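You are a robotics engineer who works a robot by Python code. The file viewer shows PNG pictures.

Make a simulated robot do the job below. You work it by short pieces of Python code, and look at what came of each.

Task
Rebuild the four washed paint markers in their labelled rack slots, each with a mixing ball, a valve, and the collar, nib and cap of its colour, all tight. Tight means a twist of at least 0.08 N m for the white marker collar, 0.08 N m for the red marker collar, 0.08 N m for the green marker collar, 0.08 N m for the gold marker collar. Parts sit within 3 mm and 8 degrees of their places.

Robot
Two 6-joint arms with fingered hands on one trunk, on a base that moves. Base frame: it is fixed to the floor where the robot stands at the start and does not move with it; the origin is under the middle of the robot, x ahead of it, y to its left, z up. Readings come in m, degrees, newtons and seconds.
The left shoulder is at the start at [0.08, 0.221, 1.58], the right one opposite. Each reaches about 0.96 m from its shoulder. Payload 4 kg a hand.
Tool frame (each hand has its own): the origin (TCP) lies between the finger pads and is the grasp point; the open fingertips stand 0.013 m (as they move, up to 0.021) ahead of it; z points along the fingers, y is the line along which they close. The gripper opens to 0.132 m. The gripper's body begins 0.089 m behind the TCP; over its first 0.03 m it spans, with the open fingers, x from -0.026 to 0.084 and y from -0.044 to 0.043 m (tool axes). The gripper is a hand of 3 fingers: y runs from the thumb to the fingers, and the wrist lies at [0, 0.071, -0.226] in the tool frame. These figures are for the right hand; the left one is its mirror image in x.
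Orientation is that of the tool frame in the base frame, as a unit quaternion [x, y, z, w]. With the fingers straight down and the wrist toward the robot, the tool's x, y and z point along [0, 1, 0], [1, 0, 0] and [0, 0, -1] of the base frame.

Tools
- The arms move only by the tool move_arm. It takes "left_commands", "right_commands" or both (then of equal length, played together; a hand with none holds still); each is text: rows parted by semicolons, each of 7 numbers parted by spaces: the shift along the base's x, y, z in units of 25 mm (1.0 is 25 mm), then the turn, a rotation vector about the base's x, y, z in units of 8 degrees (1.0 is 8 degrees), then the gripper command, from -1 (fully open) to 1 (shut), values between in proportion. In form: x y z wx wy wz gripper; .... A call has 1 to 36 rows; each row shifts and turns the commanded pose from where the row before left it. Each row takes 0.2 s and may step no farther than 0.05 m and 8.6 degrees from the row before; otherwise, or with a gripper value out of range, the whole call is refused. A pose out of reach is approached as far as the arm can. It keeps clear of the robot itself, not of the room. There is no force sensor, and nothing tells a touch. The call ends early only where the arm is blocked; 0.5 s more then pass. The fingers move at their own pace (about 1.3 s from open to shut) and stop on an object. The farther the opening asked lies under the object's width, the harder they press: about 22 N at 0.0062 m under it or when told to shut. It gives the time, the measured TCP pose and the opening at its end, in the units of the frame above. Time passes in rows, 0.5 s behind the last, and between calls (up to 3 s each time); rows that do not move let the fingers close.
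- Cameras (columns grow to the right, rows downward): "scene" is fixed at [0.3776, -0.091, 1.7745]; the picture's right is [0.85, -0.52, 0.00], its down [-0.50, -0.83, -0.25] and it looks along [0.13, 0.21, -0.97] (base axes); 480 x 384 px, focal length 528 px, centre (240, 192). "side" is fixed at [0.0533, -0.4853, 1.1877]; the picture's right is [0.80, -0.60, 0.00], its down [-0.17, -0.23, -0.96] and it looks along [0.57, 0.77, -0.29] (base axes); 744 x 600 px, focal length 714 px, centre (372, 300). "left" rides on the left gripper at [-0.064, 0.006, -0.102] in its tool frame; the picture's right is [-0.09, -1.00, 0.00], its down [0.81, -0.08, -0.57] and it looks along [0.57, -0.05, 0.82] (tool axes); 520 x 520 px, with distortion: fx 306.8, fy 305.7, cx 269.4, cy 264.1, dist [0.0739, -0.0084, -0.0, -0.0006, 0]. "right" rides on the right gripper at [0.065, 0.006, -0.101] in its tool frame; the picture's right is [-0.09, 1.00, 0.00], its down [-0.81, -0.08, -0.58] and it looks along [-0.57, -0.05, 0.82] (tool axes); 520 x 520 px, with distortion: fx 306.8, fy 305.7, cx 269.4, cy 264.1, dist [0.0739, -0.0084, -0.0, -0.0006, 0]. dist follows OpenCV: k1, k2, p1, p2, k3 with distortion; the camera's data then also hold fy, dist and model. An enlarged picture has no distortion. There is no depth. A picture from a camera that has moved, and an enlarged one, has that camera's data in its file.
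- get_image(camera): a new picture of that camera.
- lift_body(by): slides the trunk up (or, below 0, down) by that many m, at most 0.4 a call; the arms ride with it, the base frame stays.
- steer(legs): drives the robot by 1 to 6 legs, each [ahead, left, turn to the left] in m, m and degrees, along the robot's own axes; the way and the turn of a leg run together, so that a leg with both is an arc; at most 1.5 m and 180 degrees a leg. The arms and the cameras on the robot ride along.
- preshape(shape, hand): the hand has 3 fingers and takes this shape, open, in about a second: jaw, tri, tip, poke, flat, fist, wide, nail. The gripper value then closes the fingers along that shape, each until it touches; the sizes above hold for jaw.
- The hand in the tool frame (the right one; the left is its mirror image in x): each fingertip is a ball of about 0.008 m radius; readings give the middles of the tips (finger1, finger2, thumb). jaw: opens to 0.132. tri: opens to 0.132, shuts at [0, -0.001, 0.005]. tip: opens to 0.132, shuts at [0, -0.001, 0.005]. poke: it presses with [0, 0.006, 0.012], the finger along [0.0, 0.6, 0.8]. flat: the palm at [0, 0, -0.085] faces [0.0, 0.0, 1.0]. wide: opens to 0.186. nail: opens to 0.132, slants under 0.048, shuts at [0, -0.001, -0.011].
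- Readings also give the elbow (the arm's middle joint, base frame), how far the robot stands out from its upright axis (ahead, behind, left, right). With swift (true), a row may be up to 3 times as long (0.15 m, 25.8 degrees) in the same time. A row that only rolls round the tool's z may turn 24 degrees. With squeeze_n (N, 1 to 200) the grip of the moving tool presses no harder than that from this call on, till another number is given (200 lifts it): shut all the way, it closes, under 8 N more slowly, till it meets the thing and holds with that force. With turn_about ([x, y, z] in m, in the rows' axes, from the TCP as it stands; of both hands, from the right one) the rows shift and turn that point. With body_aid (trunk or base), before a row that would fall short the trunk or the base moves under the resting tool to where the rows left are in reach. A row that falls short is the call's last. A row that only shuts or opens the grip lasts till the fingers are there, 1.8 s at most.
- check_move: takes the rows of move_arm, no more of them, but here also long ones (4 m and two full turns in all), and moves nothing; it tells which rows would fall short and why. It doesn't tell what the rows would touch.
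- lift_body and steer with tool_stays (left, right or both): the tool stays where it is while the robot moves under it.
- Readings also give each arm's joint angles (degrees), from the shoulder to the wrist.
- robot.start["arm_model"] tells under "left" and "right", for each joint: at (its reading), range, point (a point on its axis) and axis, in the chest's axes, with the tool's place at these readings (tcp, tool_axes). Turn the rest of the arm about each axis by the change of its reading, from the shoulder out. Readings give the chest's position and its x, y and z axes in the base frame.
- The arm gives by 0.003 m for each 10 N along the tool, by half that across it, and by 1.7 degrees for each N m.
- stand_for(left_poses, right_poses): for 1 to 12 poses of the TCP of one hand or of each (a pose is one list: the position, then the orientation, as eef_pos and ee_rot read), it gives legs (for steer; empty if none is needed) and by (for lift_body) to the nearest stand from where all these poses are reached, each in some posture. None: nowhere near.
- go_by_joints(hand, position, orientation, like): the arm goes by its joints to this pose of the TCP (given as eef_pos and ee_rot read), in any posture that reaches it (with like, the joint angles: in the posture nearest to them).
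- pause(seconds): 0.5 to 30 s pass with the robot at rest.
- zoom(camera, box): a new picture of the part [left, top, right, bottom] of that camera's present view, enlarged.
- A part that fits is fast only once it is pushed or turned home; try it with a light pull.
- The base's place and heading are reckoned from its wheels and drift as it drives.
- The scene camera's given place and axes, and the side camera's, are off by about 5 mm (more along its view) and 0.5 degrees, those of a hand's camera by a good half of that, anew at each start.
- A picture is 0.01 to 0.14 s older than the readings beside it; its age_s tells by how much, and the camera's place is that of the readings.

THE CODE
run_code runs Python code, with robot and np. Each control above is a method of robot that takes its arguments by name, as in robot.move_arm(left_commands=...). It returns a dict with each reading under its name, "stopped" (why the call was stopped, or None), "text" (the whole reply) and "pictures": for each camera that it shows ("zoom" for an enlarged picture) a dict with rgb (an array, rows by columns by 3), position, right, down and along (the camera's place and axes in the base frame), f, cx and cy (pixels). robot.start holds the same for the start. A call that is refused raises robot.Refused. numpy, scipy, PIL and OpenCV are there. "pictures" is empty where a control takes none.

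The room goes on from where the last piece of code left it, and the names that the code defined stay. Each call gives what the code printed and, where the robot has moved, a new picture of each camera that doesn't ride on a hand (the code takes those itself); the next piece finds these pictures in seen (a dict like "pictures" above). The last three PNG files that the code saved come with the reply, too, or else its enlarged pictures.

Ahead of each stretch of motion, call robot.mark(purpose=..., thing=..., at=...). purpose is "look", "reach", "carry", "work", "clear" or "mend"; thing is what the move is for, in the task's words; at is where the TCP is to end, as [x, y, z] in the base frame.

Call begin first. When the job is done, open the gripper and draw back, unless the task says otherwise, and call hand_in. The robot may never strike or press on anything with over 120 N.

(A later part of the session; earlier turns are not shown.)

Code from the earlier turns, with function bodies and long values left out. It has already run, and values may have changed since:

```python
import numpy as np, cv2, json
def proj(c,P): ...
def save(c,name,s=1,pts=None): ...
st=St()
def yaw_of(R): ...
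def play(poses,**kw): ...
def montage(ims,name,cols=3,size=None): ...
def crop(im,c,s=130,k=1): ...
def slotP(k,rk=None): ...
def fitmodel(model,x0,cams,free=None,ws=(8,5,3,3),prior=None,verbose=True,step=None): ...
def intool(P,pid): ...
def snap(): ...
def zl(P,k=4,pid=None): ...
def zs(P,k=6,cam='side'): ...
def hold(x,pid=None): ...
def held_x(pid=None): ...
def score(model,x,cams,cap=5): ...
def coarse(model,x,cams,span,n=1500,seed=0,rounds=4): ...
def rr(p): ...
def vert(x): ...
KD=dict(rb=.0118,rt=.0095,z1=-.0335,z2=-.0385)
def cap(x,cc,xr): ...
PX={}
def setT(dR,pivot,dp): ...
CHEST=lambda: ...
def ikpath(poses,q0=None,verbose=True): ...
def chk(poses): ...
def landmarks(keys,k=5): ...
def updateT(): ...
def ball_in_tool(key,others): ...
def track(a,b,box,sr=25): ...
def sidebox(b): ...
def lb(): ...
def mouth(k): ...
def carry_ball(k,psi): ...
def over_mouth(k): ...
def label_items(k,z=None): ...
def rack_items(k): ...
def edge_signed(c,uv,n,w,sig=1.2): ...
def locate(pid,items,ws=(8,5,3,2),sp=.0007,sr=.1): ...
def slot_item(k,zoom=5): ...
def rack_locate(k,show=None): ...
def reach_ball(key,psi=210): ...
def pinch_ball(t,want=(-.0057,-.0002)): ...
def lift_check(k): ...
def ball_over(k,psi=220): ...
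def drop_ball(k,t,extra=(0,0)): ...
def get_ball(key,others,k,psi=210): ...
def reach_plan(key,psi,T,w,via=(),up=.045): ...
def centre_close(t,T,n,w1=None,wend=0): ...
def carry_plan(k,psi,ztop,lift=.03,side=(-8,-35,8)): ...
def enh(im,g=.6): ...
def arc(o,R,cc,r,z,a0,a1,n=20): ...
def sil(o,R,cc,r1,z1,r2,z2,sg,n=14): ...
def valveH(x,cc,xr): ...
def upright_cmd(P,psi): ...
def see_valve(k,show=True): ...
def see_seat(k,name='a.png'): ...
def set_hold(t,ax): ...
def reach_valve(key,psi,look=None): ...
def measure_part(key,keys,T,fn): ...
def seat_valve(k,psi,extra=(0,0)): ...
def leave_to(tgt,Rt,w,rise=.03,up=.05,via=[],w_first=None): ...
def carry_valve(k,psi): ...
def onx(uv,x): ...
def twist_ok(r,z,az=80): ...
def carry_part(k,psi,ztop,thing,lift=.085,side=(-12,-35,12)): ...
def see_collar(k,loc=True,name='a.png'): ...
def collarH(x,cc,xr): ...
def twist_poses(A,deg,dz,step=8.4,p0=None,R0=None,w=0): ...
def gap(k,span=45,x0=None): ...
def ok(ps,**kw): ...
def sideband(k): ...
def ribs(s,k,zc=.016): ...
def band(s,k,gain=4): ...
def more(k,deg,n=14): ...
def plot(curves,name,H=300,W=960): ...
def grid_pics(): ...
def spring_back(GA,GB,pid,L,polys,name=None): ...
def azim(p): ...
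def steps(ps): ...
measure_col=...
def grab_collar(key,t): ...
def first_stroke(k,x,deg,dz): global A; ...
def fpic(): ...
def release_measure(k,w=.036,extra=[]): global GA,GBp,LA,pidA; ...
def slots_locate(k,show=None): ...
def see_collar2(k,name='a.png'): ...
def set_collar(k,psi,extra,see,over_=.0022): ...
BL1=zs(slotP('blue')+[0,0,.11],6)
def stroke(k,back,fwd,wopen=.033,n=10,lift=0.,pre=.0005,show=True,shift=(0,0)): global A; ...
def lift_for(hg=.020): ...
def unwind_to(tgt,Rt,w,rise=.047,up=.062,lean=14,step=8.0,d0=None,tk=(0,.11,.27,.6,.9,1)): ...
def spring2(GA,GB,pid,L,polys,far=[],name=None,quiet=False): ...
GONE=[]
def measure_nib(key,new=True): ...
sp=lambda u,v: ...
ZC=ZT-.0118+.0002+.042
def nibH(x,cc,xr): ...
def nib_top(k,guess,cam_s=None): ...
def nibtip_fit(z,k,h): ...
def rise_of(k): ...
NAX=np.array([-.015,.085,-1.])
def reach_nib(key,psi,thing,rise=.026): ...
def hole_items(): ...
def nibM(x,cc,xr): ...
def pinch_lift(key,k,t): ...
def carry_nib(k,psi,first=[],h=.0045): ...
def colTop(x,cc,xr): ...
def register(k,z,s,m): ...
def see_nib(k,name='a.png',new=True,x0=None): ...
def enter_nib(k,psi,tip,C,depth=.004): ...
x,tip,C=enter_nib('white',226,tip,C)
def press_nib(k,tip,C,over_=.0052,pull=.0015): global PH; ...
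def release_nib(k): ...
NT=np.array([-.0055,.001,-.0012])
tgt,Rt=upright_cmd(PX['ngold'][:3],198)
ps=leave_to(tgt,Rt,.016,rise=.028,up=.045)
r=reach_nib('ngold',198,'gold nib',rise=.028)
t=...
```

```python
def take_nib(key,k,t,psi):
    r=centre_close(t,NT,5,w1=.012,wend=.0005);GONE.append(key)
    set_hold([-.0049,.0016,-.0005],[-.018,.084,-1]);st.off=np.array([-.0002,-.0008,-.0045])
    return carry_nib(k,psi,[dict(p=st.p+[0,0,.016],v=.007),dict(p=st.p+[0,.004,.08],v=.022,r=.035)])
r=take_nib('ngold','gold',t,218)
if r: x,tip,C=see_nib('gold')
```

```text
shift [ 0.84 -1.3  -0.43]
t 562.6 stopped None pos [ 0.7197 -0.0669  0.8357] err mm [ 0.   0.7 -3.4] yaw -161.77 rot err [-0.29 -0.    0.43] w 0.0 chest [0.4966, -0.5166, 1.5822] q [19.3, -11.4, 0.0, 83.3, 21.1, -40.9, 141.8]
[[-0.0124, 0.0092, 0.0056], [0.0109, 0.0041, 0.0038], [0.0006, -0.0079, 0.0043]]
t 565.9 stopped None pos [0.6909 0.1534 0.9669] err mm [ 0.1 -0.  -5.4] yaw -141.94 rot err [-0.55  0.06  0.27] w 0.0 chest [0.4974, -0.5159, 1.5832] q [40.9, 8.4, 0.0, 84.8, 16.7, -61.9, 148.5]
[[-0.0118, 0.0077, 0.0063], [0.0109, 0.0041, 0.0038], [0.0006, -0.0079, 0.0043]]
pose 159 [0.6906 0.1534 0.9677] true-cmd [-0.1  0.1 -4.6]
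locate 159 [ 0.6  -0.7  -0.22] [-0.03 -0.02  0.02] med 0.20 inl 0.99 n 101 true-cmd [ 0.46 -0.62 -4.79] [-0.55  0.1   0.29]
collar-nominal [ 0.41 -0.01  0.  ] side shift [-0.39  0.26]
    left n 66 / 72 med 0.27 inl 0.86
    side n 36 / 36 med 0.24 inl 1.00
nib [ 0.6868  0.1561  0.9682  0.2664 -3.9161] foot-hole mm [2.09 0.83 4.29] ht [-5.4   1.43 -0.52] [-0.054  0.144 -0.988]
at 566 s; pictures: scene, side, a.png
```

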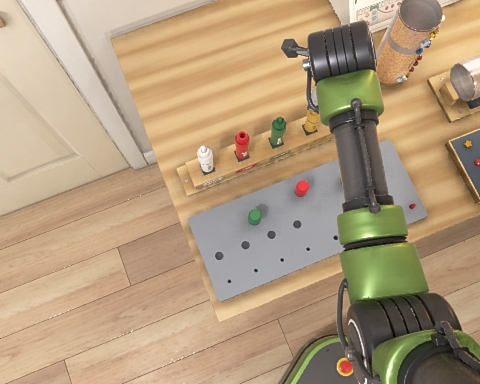

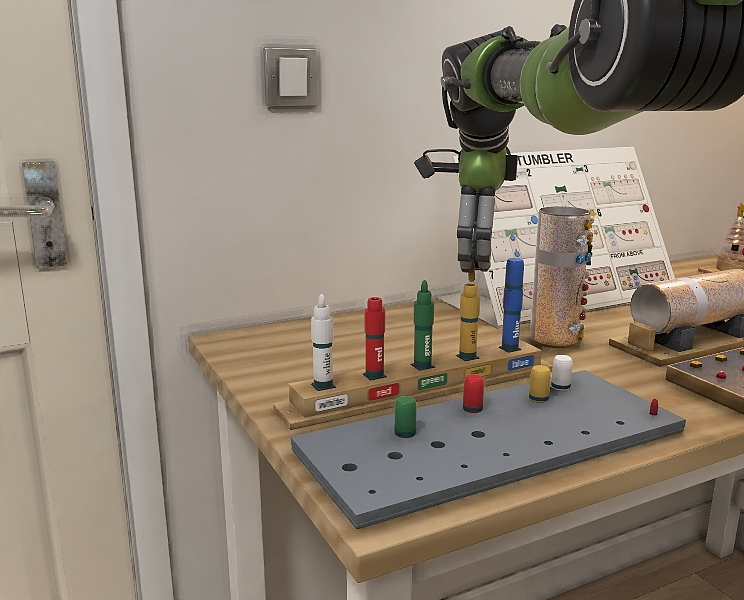

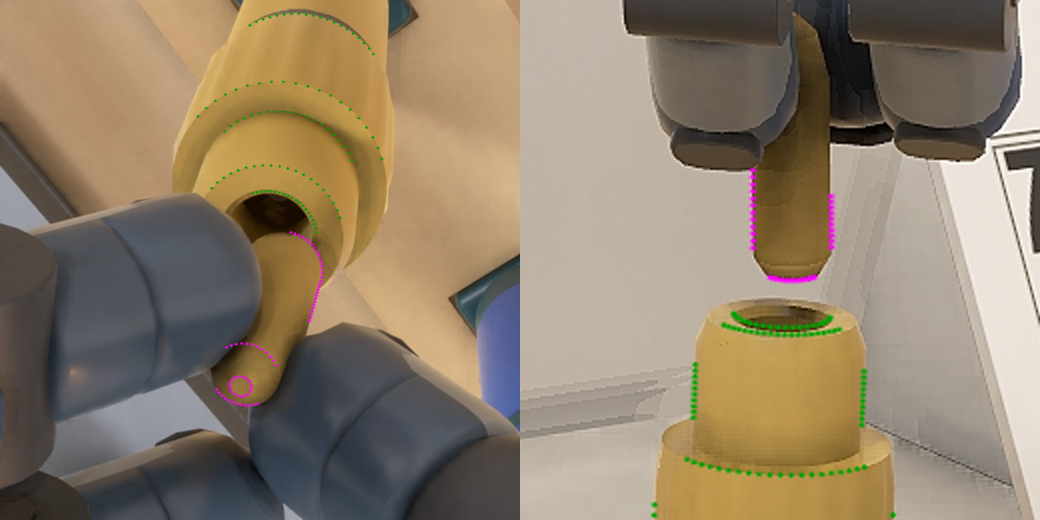

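```python
x,tip,C=enter_nib('gold',218,tip,C)
```

```text
shift [-0.14 -0.7  -0.21]
t 567.8 stopped None pos [0.6907 0.1533 0.9578] err mm [ 0.   0.6 -6. ] yaw -141.78 rot err [-0.01  0.1   0.48] w 0.0 chest [0.4975, -0.5157, 1.5831] q [39.1, 9.3, 0.0, 82.4, 12.0, -61.5, 150.4]
pose 160 [0.6901 0.153  0.958 ] true-cmd [-0.5  0.4 -5.8]
locate 160 [ 0.75 -0.12  0.  ] [-0.01 -0.03  0.  ] med 0.15 inl 0.92 n 72 true-cmd [ 0.25  0.24 -5.77] [-0.08  0.1   0.46]
collar-nominal [0.48 0.53 0.  ] side shift [-0.27  0.22]
    left n 53 / 56 med 0.20 inl 0.81
    side n 22 / 22 med 0.12 inl 1.00
nib [ 0.6863  0.157   0.9602 -1.0168 -0.7626] foot-hole mm [-0.19  0.44 -3.81] ht [-6.18  1.4  -1.62] [-0.083  0.139 -0.987]
at 568 s; pictures: scene, side, a.png
```

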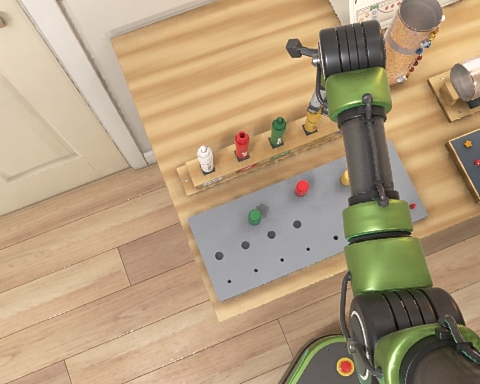

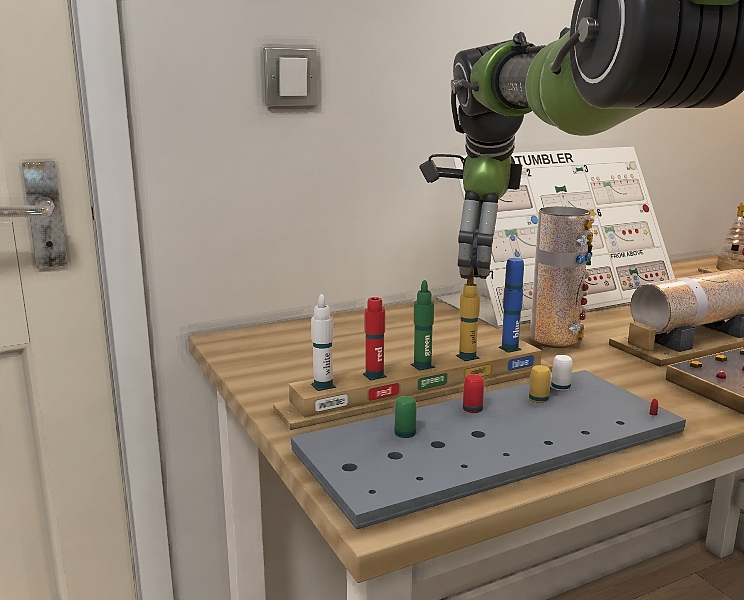

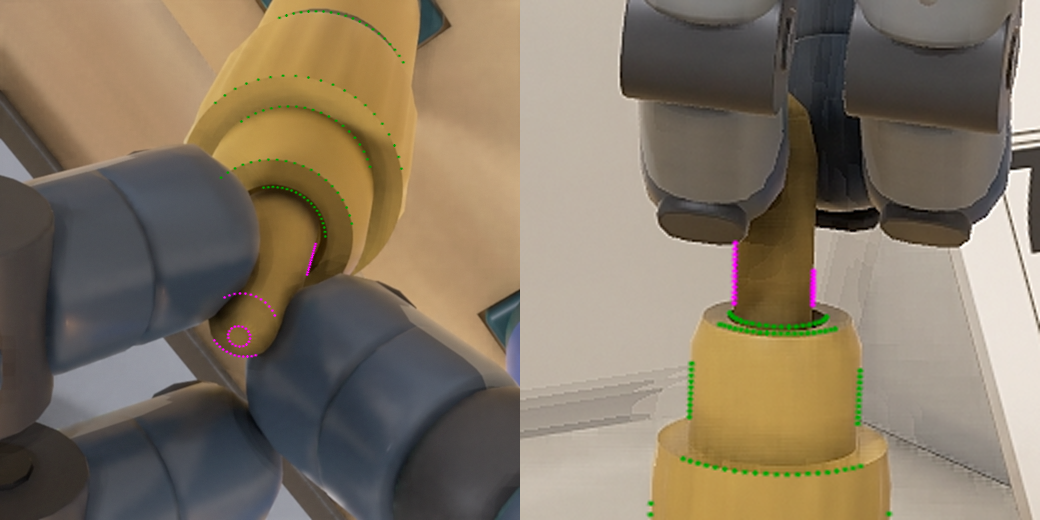

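```python
tip[2]=C[2]-.0042
d=press_nib('gold',tip,C,pull=.002)
```

```text
t 569.3 stopped None pos [0.6919 0.1522 0.9479] err mm [ 1.2 -0.5 -0. ] yaw -141.78 rot err [ 0.29 -0.06  0.46] w 0.0004 chest [0.4958, -0.5187, 1.5843] q [38.9, 9.6, 0.0, 80.2, 12.1, -59.3, 150.1]
[[-0.0118, 0.0077, 0.0063], [0.0118, 0.0038, 0.0028], [0.0002, -0.0072, 0.0026]]
t 570.4 stopped None pos [0.6923 0.1522 0.95  ] err mm [ 1.6 -0.5 -5.1] yaw -141.93 rot err [0.13 0.15 0.31] w 0.0003 chest [0.4976, -0.5154, 1.5831] q [39.0, 9.3, 0.0, 81.1, 12.2, -60.1, 150.2]
gold barrel offset mm [0.64 0.37 0.95]
at 571 s; pictures: scene, side, a.png
```

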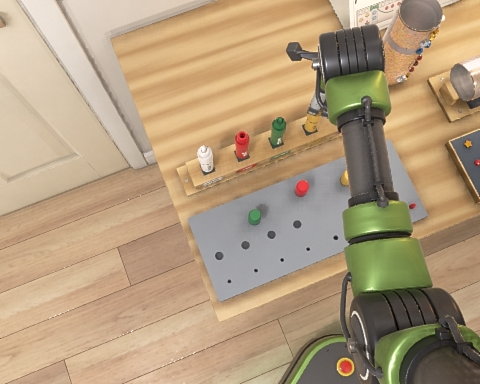

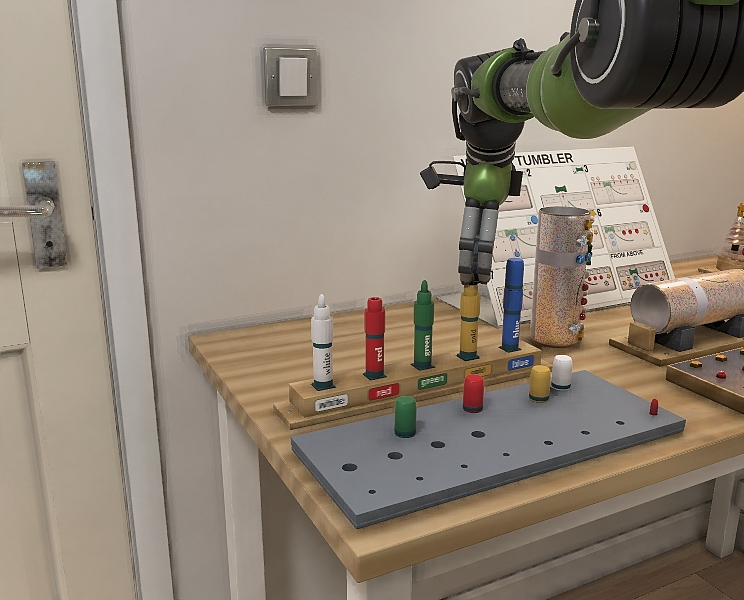

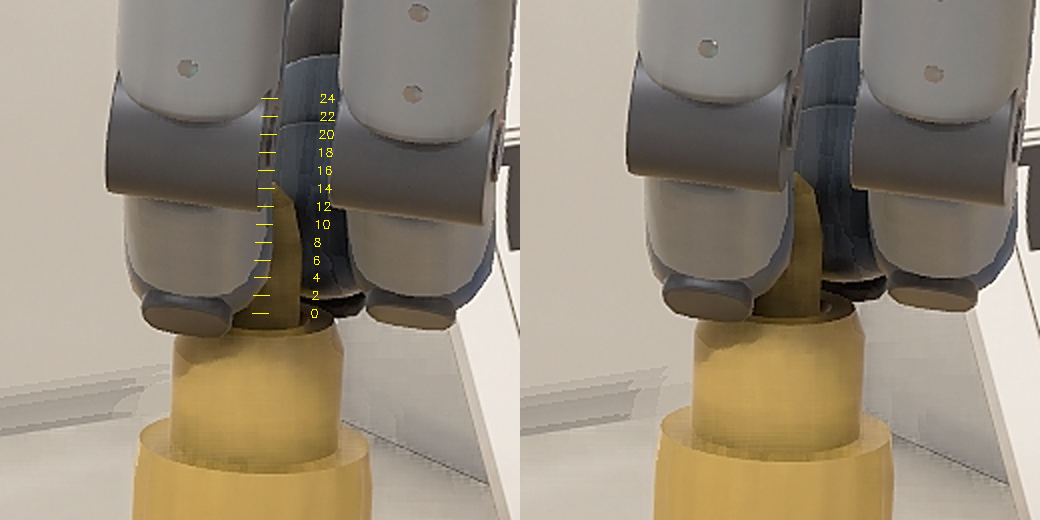

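```python
release_nib('gold')
st.off=np.array([-.0002,-.0003,-.0049]);NAX=np.array([-.025,.095,-1.])
r=reach_nib('nred',192,'red nib',rise=.03)
if r: t=measure_nib('nred')
BL2=zs(slotP('blue')+[0,0,.11],6);print('blue moved px',track(BL1,BL2,(350,215,430,270)))
```

```text
t 571.8 stopped None pos [0.6902 0.1524 0.9491] err mm [-0.5 -0.3 -4.3] yaw -141.93 rot err [0.13 0.15 0.31] w 0.0168 chest [0.4976, -0.5153, 1.5831] q [39.0, 9.3, 0.0, 80.8, 12.2, -59.9, 150.1]
pose 161 [0.6897 0.1521 0.9485] true-cmd [-1.  -0.5 -4.8]
gold barrel offset mm [ 0.42  0.51 -0.29]
t 575.5 stopped None pos [ 0.7707 -0.0741  0.8353] err mm [ 1.   1.7 -3.9] yaw -167.83 rot err [-0.26  0.1   0.45] w 0.017 chest [0.4981, -0.5164, 1.5839] q [11.9, -6.0, 0.0, 78.4, 18.7, -41.1, 144.5]
pose 162 [ 0.7696 -0.0748  0.8353] true-cmd [-0.2  1.  -3.8]
locate 162 [ 0.87 -0.49 -0.57] [-0.   -0.01  0.03] med 0.35 inl 0.90 n 105 true-cmd [ 0.71  0.48 -4.34] [-0.26  0.17  0.5 ]
nred in tool mm [-4.92  1.98 -0.54] want [-5.5  1.  -1.2] tips [[-0.0122, 0.0159, 0.0046], [0.0116, 0.0151, 0.0052], [0.0004, -0.0165, 0.0039]]
blue moved px [0.0018 0.0192]
at 575 s; pictures: scene, side, b.png, a.png
```

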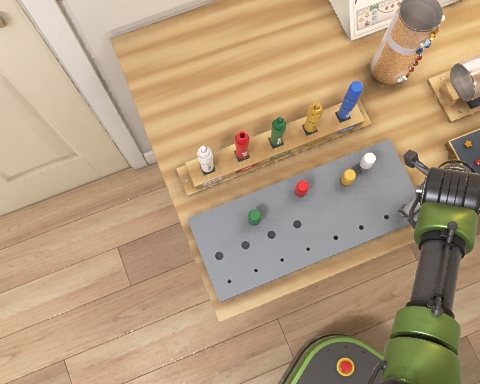

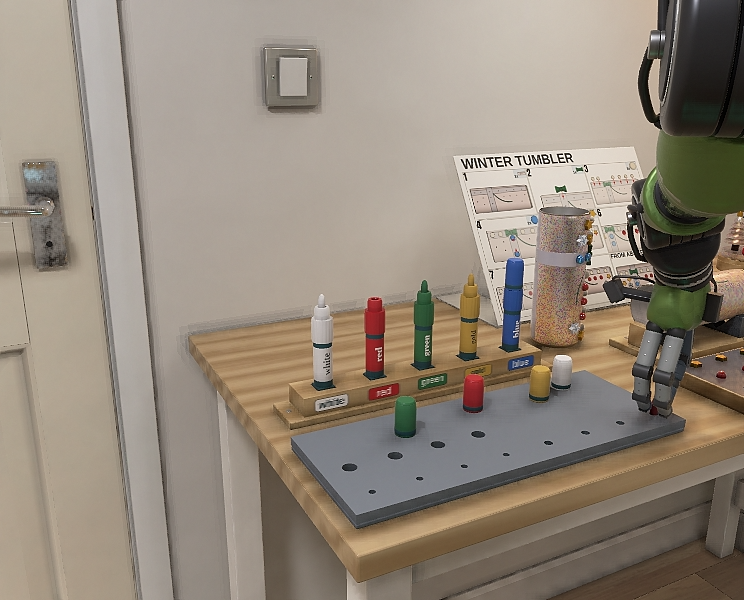

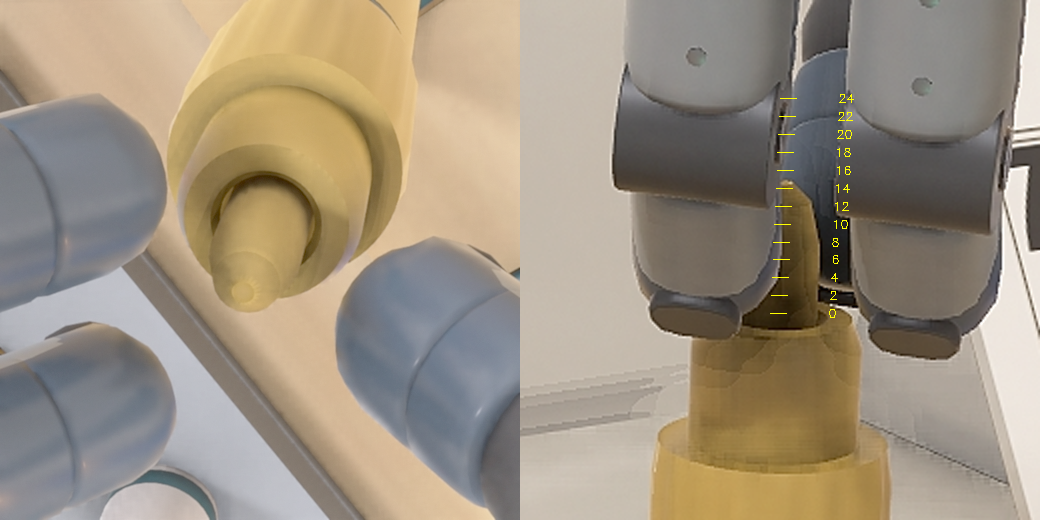

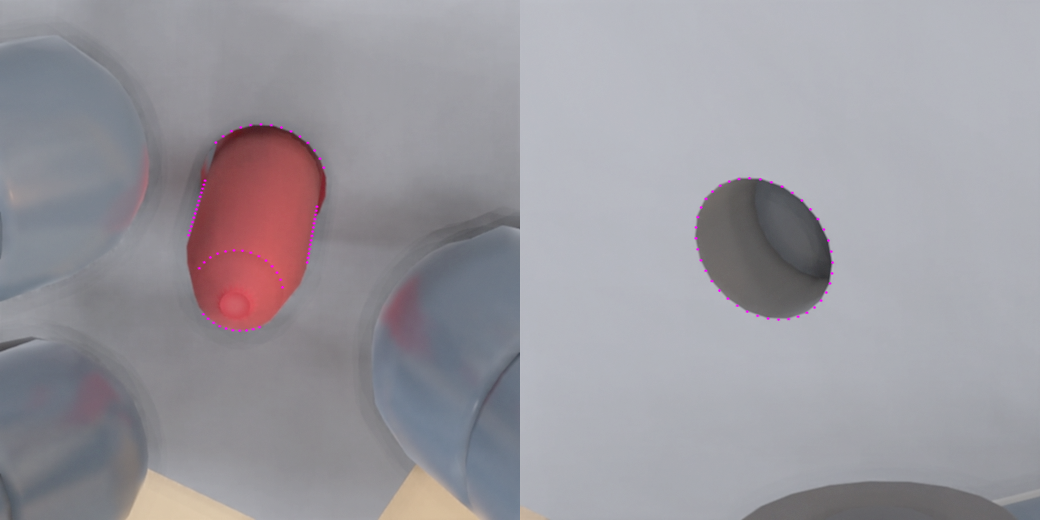

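```python
def take_nib(key,k,t,psi):
    r=centre_close(t,NT,5,w1=.012,wend=.0005);GONE.append(key)
    set_hold([-.005,.0016,-.0005],[-.028,.1,-1]);st.off=np.array([.0002,-.0006,-.0047])
    return carry_nib(k,psi,[dict(p=st.p+[0,0,.016],v=.007),dict(p=st.p+[-.004,.004,.08],v=.022,r=.035)])
r=take_nib('nred','red',t,224)
if r: x,tip,C=see_nib('red')
```

```text
shift [-0.9  -0.77 -0.58]
t 577.0 stopped None pos [ 0.7692 -0.0766  0.8346] err mm [ 0.4 -0.1 -4. ] yaw -167.83 rot err [-0.26  0.1   0.45] w 0.0008 chest [0.4982, -0.5164, 1.584] q [11.9, -6.2, 0.0, 78.5, 18.8, -40.9, 144.4]
[[-0.0123, 0.009, 0.0058], [0.0126, 0.0047, 0.0043], [0.0003, -0.0085, 0.0031]]
t 580.9 stopped None pos [0.5519 0.1755 0.9669] err mm [-0.9 -1.2 -5.5] yaw -135.92 rot err [-0.31 -0.04  0.36] w 0.0009 chest [0.4966, -0.5161, 1.5841] q [58.6, 5.6, 0.0, 88.2, 21.8, -66.4, 136.4]
[[-0.0123, 0.009, 0.0058], [0.0131, 0.0041, 0.0032], [0.0004, -0.008, 0.003]]
pose 163 [0.5518 0.1762 0.9665] true-cmd [-1.  -0.6 -5.9]
locate 163 [ 1.06 -0.31  0.08] [-0.01 -0.05  0.01] med 0.12 inl 0.93 n 105 true-cmd [ 0.09 -0.86 -5.77] [-0.39 -0.01  0.32]
collar-nominal [0.47 0.07 0.  ] side shift [-0.22  0.22]
    left n 67 / 72 med 0.24 inl 0.96
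    side n 36 / 36 med 0.23 inl 1.00
nib [ 0.5481  0.179   0.9677  0.0297 -1.572 ] foot-hole mm [-0.04  0.25  3.7 ] ht [-5.61  1.42 -0.76] [-0.047  0.116 -0.992]
at 581 s; pictures: scene, side, a.png
```

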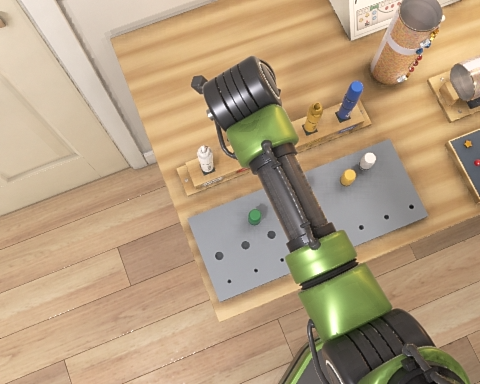

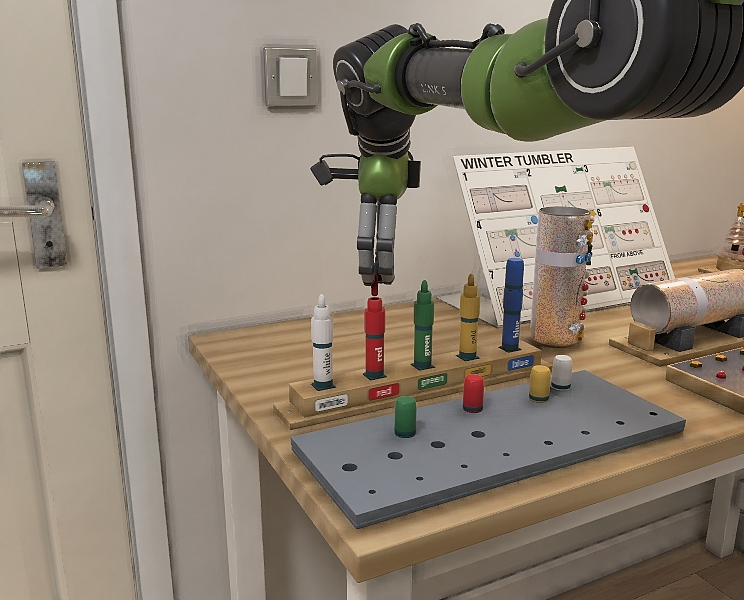

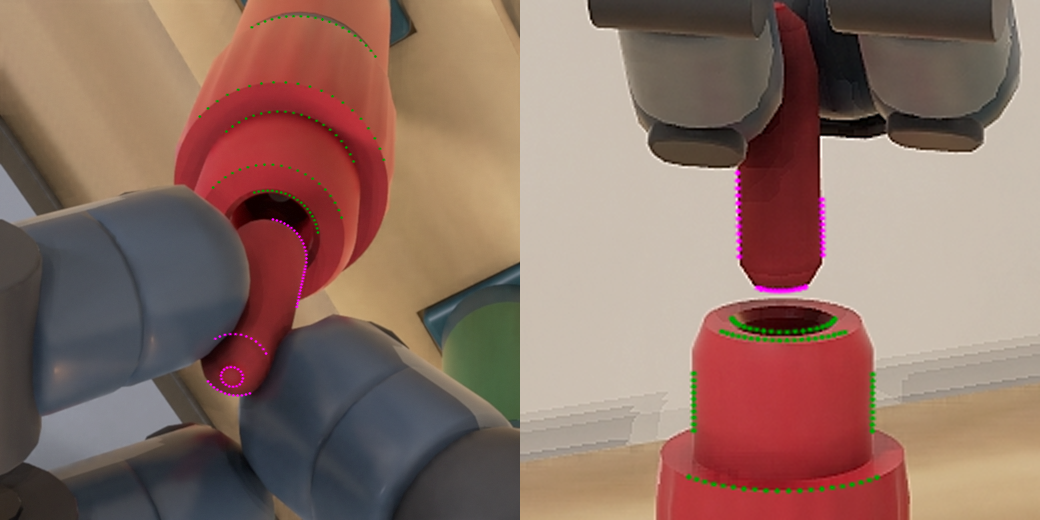

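```python
x,tip,C=enter_nib('red',224,tip,C)
if tip[2]-C[2]<-.0025 and np.linalg.norm((tip-C)[:2])<.0009: d=press_nib('red',tip,C,pull=.002)
```

```text
shift [ 0.81 -0.24 -0.12]
t 582.4 stopped None pos [0.5538 0.1763 0.9602] err mm [ 0.2 -0.2 -4.4] yaw -135.92 rot err [-0.08  0.05  0.37] w 0.0009 chest [0.4967, -0.5159, 1.584] q [57.6, 5.6, 0.0, 87.1, 20.0, -65.0, 136.9]
pose 164 [0.5532 0.1764 0.9597] true-cmd [-0.4 -0.1 -4.9]
locate 164 [ 0.94 -0.44  0.08] [-0.02 -0.04  0.01] med 0.11 inl 0.93 n 73 true-cmd [ 0.56 -0.52 -4.79] [-0.14  0.04  0.34]
collar-nominal [0.65 0.15 0.  ] side shift [-0.31  0.2 ]
    left n 52 / 56 med 0.19 inl 0.94
    side n 22 / 22 med 0.09 inl 1.00
nib [ 0.5495  0.179   0.9607  0.3031 -0.0012] foot-hole mm [ 0.37  0.32 -3.24] ht [-5.47  1.41 -0.54] [-0.047  0.117 -0.992]
t 583.9 stopped None pos [0.5543 0.1768 0.9466] err mm [ 0.7  0.3 -1.1] yaw -135.92 rot err [0.22 0.17 0.35] w 0.0005 chest [0.4953, -0.5184, 1.5846] q [57.6, 6.1, 0.0, 84.2, 20.3, -62.5, 136.0]
[[-0.0121, 0.0078, 0.0047], [0.012, 0.0028, 0.0032], [0.0004, -0.008, 0.003]]
t 585.0 stopped None pos [0.5535 0.1771 0.9495] err mm [-0.1  0.6 -5.4] yaw -135.92 rot err [0.02 0.   0.37] w 0.0 chest [0.4969, -0.5153, 1.5839] q [57.7, 5.9, 0.0, 84.9, 20.3, -63.2, 136.1]
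red barrel offset mm [-0.11  0.57  0.12]
at 585 s; pictures: scene, side, a.png
```

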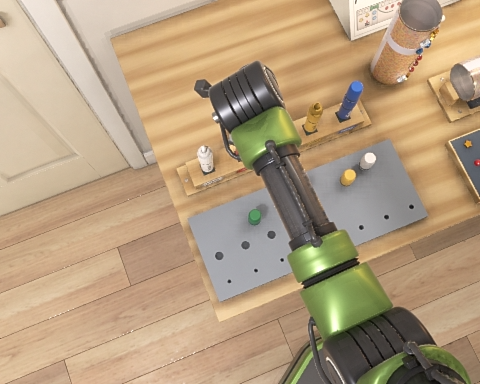

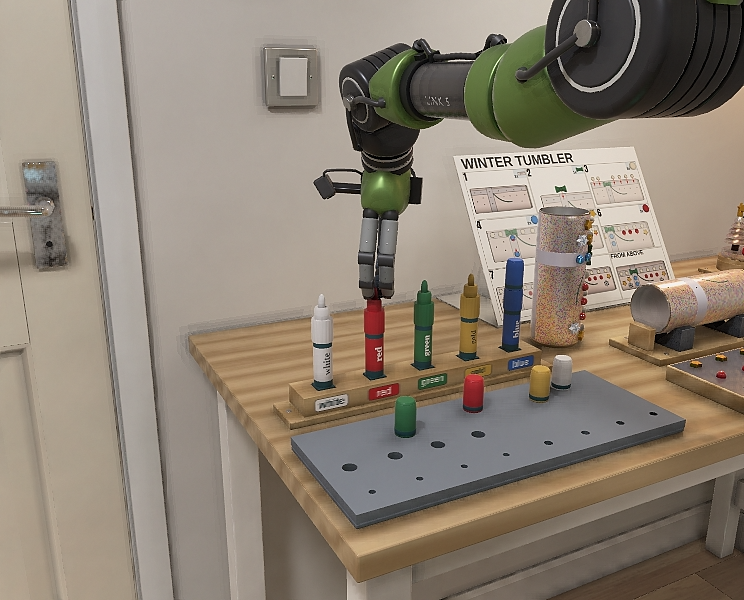

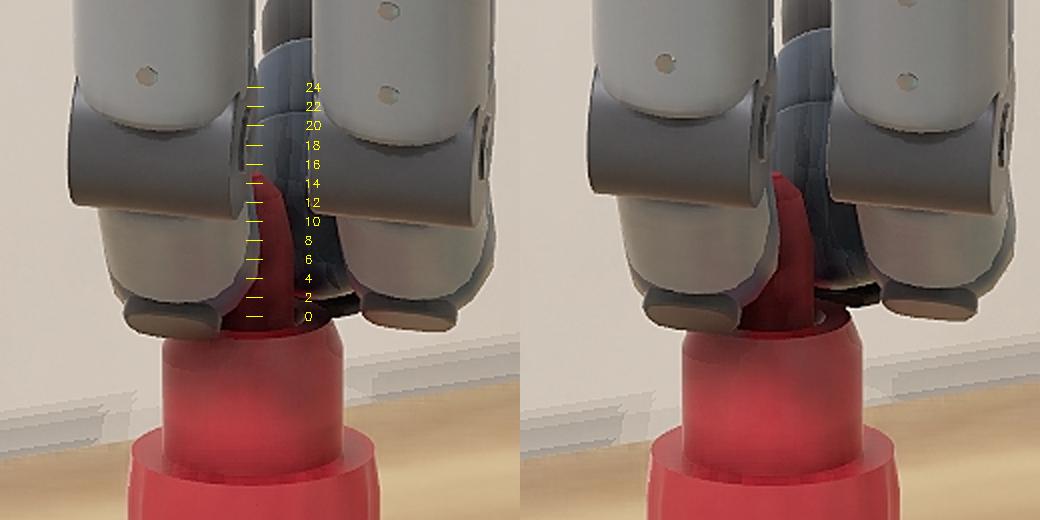

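```python
import inspect
robot.mark(purpose='work',thing='red nib',at=rr(PH+[0,0,.0037]))
r=play([(PH+[0,0,.0037],st.R,st.w)]*2);print(r['left_fingertips']);d=rise_of('red')
snap();z3=zl(np.r_[mouth('red')[:2],ZC+.006],4.5)
montage([enh(z3['rgb']),nib_top('red',0)],'a.png',2)
```

```text
t 586.3 stopped None pos [0.5543 0.1761 0.9519] err mm [ 0.7 -0.4 -4.7] yaw -135.92 rot err [0.02 0.   0.37] w 0.0 chest [0.4969, -0.515, 1.5839] q [57.5, 5.6, 0.0, 85.8, 20.2, -63.7, 136.4]
[[-0.0121, 0.0078, 0.0047], [0.012, 0.0028, 0.0032], [0.0004, -0.008, 0.003]]
red barrel offset mm [2.97 3.09 0.86]
pose 165 [0.5537 0.1763 0.9515] true-cmd [ 0.  -0.2 -5.1]
at 586 s; pictures: scene, side, a.png
```

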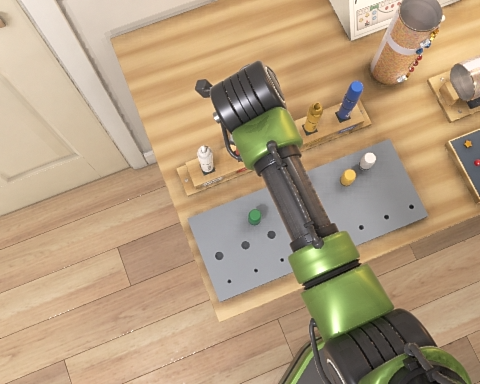

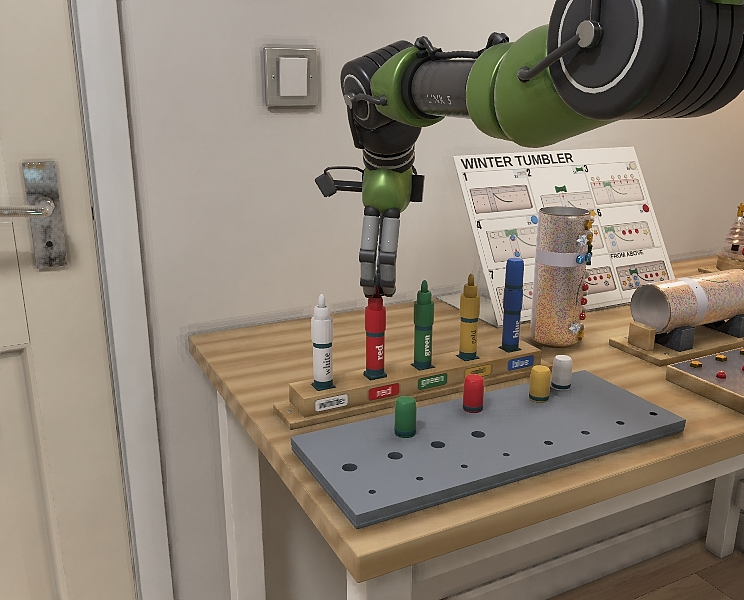

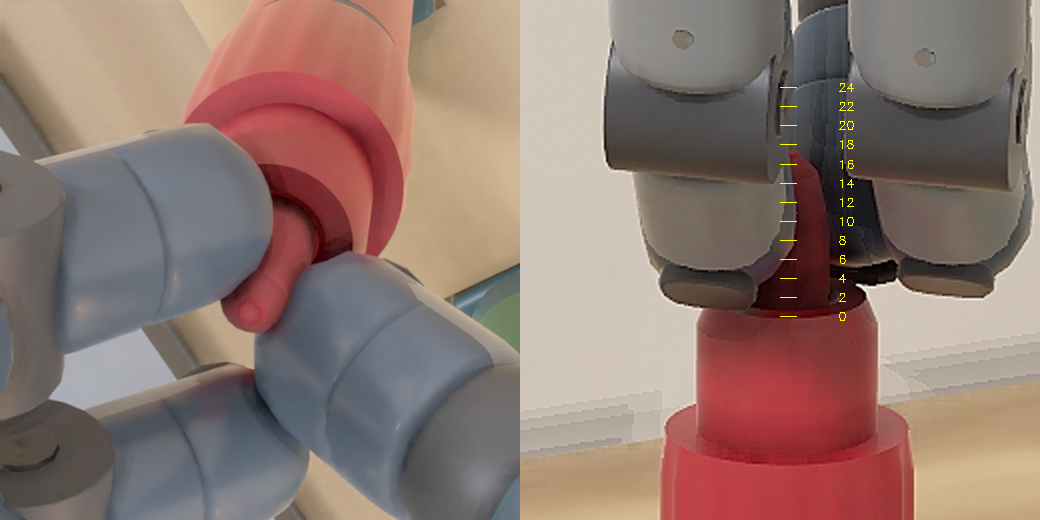

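```python
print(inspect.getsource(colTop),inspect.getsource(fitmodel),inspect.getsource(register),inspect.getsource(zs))
k='red';m=mouth(k);I=np.eye(3)
for kk in ['white','red','green','gold']:
    m=mouth(kk);s=zs(m+[0,0,-.008],6)
    mb=lambda x,cc,xr:[arc(x[:3],I,cc,.0115,-.0178,-60,60),arc(x[:3],I,cc,.0127,-.0116,-50,50),sil(x[:3],I,cc,.0115,-.022,.0115,-.034,1),sil(x[:3],I,cc,.0115,-.022,.0115,-.034,-1)]
    hs=np.arange(-.002,.005,.0001);sc=[score(mb,m+[0,0,h],[s]) for h in hs];print(kk,hs[np.argmax(sc)])
ims=[]
for kk in ['white','red','green','gold']:
    m=np.r_[mouth(kk)[:2],ZC];s=zs(m-[0,0,.012],6);c=proj(s,m-[0,0,.012])[0];im=enh(s['rgb'],.8).copy()
    for h in range(-48,25,4):
        u,v=proj(s,m+[0,0,h*1e-3])[0];cv2.line(im,(int(u-3),int(round(v))),(int(u+3),int(round(v))),(255,255,0),1);cv2.putText(im,str(h),(int(u+70),int(v+4)),0,.35,(255,255,0),1)
    ims.append(im[int(c[1])-220:int(c[1])+220,int(c[0])-110:int(c[0])+110])
save(cv2.resize(np.hstack(ims),None,fx=1.6,fy=1.6,interpolation=cv2.INTER_CUBIC),'a.png')
```

```text
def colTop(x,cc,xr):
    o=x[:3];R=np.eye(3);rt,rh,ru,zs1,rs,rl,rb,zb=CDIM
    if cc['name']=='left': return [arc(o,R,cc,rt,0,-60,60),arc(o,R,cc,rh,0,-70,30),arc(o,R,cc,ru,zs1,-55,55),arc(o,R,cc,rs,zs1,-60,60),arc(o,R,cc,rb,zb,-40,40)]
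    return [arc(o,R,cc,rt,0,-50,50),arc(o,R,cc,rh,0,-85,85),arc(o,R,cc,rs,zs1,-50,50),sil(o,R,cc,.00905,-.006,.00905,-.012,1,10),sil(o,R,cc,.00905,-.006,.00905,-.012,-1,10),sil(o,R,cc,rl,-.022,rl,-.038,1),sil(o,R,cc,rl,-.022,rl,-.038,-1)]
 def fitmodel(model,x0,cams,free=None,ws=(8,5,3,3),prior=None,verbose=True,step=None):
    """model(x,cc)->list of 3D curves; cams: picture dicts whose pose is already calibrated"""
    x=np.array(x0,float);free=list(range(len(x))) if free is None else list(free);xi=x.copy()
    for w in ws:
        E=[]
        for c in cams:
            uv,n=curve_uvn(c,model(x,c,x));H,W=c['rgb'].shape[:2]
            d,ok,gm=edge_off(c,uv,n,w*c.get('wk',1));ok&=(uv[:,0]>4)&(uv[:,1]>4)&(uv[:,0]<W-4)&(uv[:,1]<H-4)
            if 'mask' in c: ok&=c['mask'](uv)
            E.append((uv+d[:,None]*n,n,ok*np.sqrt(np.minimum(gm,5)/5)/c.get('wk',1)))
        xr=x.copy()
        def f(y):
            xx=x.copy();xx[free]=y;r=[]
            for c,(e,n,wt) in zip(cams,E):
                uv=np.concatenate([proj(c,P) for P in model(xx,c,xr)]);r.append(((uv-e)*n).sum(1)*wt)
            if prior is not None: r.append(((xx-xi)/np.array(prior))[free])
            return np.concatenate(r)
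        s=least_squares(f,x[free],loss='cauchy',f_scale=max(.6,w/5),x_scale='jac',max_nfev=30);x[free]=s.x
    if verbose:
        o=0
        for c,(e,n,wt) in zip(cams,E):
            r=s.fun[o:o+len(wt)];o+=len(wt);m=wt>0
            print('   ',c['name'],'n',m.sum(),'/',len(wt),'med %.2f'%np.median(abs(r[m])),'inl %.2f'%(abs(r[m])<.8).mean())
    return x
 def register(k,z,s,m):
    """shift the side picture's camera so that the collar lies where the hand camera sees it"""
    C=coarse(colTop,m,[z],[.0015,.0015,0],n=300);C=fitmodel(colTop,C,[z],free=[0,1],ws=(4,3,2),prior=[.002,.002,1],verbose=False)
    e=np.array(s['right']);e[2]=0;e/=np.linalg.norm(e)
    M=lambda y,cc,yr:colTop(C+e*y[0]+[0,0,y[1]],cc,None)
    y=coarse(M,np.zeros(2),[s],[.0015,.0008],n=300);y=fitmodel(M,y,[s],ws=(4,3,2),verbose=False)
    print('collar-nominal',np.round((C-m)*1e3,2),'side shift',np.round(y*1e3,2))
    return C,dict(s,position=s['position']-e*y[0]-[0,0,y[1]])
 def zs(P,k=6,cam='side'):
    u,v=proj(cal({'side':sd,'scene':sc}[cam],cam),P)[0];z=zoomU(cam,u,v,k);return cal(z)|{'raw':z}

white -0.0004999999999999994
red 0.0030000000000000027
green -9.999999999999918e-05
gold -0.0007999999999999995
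at 586 s; pictures: a.png
```

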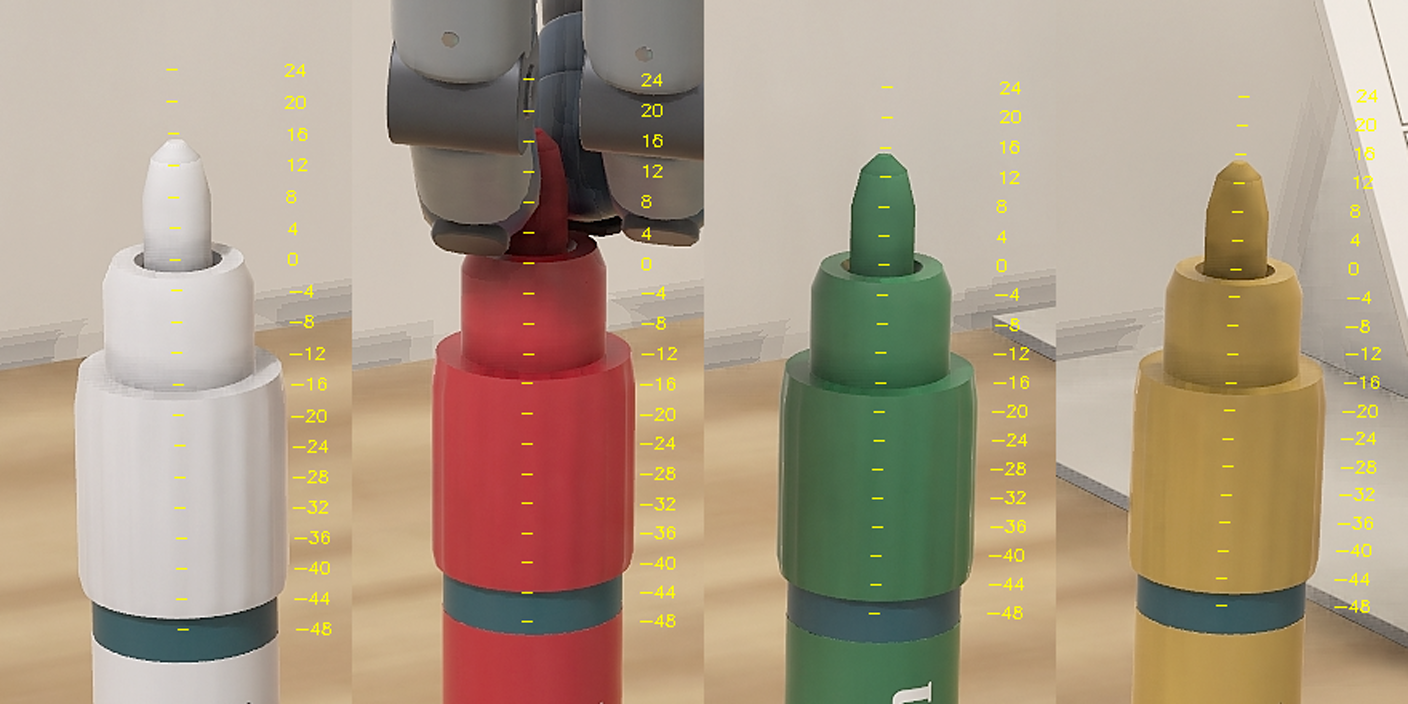

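```python
p=PH+[0,0,.0008];robot.mark(purpose='clear',thing='red nib',at=rr(p))
r=play([(p,st.R,st.w),(p,st.R,.016)]);snap();z3=zl(np.r_[mouth('red')[:2],ZC+.006],4.5);rise_of('red')
montage([enh(z3['rgb']),nib_top('red',0)],'b.png',2)
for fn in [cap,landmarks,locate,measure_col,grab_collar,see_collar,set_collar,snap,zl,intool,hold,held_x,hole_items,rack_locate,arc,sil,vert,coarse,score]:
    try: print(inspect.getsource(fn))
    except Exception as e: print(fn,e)
print(KD,PX)
```

```text
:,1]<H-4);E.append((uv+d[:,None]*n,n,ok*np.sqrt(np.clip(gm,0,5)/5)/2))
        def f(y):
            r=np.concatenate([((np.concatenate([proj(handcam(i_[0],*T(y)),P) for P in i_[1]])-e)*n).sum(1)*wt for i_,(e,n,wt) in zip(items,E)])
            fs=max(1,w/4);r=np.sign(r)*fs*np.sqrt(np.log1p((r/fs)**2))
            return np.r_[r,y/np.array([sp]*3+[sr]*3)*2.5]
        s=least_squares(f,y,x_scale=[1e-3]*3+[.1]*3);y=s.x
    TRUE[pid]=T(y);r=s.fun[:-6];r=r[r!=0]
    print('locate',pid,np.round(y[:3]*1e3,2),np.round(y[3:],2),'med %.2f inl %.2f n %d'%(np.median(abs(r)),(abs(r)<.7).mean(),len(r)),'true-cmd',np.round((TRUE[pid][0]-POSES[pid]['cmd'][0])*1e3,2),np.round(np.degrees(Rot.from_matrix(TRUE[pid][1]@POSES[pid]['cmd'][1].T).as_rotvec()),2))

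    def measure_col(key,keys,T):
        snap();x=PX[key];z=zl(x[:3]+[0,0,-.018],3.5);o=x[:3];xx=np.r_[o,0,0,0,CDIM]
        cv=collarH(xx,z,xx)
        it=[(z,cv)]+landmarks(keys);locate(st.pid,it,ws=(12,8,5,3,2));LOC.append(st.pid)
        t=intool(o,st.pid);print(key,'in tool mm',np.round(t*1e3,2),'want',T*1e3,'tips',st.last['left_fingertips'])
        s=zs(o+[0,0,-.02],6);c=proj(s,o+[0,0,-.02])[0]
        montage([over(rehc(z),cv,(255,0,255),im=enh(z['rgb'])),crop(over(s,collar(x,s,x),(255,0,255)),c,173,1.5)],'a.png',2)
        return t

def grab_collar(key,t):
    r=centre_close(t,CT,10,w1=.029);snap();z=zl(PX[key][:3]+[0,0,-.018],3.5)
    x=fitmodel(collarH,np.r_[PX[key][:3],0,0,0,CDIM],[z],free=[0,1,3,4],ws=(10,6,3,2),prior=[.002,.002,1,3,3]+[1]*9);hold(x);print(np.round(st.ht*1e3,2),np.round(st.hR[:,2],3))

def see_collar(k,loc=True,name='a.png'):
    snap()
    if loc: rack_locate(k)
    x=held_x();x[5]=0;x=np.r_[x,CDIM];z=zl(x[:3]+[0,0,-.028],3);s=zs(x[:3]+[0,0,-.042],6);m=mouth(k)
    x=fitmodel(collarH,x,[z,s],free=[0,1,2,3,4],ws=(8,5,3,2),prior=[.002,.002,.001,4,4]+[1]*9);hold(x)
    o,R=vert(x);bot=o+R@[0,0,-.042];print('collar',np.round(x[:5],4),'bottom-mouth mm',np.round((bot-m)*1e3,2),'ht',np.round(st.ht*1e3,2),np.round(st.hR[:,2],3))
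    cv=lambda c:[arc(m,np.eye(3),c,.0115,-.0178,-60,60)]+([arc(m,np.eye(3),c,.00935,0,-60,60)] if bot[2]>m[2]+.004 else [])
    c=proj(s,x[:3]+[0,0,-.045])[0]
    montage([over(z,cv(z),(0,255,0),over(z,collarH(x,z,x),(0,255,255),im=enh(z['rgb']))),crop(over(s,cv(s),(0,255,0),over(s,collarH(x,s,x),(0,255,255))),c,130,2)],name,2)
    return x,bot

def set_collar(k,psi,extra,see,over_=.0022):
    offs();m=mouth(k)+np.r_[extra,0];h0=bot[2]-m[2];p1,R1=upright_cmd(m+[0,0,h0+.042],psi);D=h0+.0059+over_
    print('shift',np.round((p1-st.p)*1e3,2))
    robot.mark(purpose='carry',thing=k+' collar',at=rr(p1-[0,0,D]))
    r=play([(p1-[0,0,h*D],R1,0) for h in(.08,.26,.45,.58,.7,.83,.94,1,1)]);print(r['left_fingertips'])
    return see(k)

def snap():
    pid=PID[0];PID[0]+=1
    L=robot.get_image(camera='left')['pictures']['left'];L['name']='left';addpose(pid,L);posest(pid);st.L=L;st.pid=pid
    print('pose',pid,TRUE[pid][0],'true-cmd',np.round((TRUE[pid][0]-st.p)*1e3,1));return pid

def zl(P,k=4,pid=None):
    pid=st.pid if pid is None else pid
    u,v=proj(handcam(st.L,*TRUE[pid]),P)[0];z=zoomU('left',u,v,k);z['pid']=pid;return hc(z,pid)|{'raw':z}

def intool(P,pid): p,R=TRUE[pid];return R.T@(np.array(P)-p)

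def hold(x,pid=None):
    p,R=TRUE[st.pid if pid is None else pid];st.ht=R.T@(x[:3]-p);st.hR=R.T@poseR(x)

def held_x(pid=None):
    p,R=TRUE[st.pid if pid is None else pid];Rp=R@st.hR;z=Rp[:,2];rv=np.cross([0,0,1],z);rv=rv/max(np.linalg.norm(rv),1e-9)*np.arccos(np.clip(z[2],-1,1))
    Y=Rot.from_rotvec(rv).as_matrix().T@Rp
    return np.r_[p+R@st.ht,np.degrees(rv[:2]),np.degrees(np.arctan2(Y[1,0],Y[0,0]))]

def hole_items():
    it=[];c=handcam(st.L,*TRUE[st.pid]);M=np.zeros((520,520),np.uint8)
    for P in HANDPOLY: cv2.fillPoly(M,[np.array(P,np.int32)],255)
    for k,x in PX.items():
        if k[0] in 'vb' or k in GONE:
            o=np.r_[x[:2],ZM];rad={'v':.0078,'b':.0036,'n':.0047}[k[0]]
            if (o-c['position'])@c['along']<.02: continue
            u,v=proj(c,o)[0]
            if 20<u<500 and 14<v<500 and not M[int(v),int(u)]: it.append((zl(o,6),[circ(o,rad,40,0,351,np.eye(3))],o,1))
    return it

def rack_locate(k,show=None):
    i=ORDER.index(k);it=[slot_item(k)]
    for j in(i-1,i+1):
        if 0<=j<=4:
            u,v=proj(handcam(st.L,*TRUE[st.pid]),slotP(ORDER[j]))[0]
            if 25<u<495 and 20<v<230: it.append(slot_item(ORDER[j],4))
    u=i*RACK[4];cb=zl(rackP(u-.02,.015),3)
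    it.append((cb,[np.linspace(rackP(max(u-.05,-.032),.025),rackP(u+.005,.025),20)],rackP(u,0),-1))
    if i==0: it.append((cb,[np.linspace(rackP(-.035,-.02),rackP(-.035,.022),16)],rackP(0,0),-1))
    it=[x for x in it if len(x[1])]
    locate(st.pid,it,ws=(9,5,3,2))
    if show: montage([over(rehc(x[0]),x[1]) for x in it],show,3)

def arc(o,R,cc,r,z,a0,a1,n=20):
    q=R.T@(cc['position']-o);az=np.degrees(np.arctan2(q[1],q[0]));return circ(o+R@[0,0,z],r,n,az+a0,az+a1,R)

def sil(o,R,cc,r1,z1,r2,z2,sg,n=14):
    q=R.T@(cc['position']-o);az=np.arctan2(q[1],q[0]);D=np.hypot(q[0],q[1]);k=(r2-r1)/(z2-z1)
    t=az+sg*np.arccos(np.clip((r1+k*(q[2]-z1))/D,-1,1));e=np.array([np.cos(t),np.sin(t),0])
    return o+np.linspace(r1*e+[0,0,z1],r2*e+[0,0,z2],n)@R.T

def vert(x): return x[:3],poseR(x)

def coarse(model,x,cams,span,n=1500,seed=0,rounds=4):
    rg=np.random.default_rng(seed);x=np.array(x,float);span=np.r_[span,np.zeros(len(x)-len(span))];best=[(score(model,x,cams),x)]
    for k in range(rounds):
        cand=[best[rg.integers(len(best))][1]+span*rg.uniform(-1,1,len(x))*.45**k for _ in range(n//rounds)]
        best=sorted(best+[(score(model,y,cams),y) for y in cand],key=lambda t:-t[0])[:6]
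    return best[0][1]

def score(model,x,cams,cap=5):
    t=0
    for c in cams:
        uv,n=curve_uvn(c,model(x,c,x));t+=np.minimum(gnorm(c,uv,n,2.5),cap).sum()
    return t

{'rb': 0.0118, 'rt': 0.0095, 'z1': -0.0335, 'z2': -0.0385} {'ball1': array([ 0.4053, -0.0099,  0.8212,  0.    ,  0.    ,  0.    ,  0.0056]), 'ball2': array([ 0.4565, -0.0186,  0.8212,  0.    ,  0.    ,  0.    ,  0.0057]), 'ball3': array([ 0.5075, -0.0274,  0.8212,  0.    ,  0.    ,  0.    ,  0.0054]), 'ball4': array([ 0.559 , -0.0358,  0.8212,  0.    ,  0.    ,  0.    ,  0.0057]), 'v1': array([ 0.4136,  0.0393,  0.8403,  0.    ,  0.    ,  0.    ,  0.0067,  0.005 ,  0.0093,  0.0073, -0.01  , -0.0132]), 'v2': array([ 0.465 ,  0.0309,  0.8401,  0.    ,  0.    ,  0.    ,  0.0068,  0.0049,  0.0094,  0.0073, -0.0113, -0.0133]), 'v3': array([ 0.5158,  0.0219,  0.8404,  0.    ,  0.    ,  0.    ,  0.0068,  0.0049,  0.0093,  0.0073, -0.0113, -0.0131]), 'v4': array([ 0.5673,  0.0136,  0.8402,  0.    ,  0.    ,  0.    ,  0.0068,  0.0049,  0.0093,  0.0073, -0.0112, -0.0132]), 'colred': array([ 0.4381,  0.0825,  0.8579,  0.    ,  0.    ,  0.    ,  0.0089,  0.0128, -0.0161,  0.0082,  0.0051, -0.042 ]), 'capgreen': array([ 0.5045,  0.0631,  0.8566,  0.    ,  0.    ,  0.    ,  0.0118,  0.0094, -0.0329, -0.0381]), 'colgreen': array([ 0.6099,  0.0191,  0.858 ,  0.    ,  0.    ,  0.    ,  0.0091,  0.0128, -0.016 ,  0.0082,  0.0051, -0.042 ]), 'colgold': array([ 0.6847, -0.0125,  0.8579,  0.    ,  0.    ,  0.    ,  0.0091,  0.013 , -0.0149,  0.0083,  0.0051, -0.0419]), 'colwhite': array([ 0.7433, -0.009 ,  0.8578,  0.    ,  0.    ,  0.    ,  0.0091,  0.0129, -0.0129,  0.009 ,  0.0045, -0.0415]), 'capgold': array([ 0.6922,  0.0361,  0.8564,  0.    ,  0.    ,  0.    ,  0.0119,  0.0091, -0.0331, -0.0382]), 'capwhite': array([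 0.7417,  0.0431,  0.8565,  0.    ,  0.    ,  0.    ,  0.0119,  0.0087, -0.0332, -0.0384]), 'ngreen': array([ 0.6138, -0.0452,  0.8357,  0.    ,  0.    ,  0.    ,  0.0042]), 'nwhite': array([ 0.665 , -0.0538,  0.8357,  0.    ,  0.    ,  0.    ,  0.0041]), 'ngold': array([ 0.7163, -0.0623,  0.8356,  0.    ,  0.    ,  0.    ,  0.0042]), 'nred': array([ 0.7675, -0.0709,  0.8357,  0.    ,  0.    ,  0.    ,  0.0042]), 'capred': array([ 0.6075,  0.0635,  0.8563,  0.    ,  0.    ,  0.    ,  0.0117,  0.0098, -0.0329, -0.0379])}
at 588 s; pictures: scene, side, b.png
```

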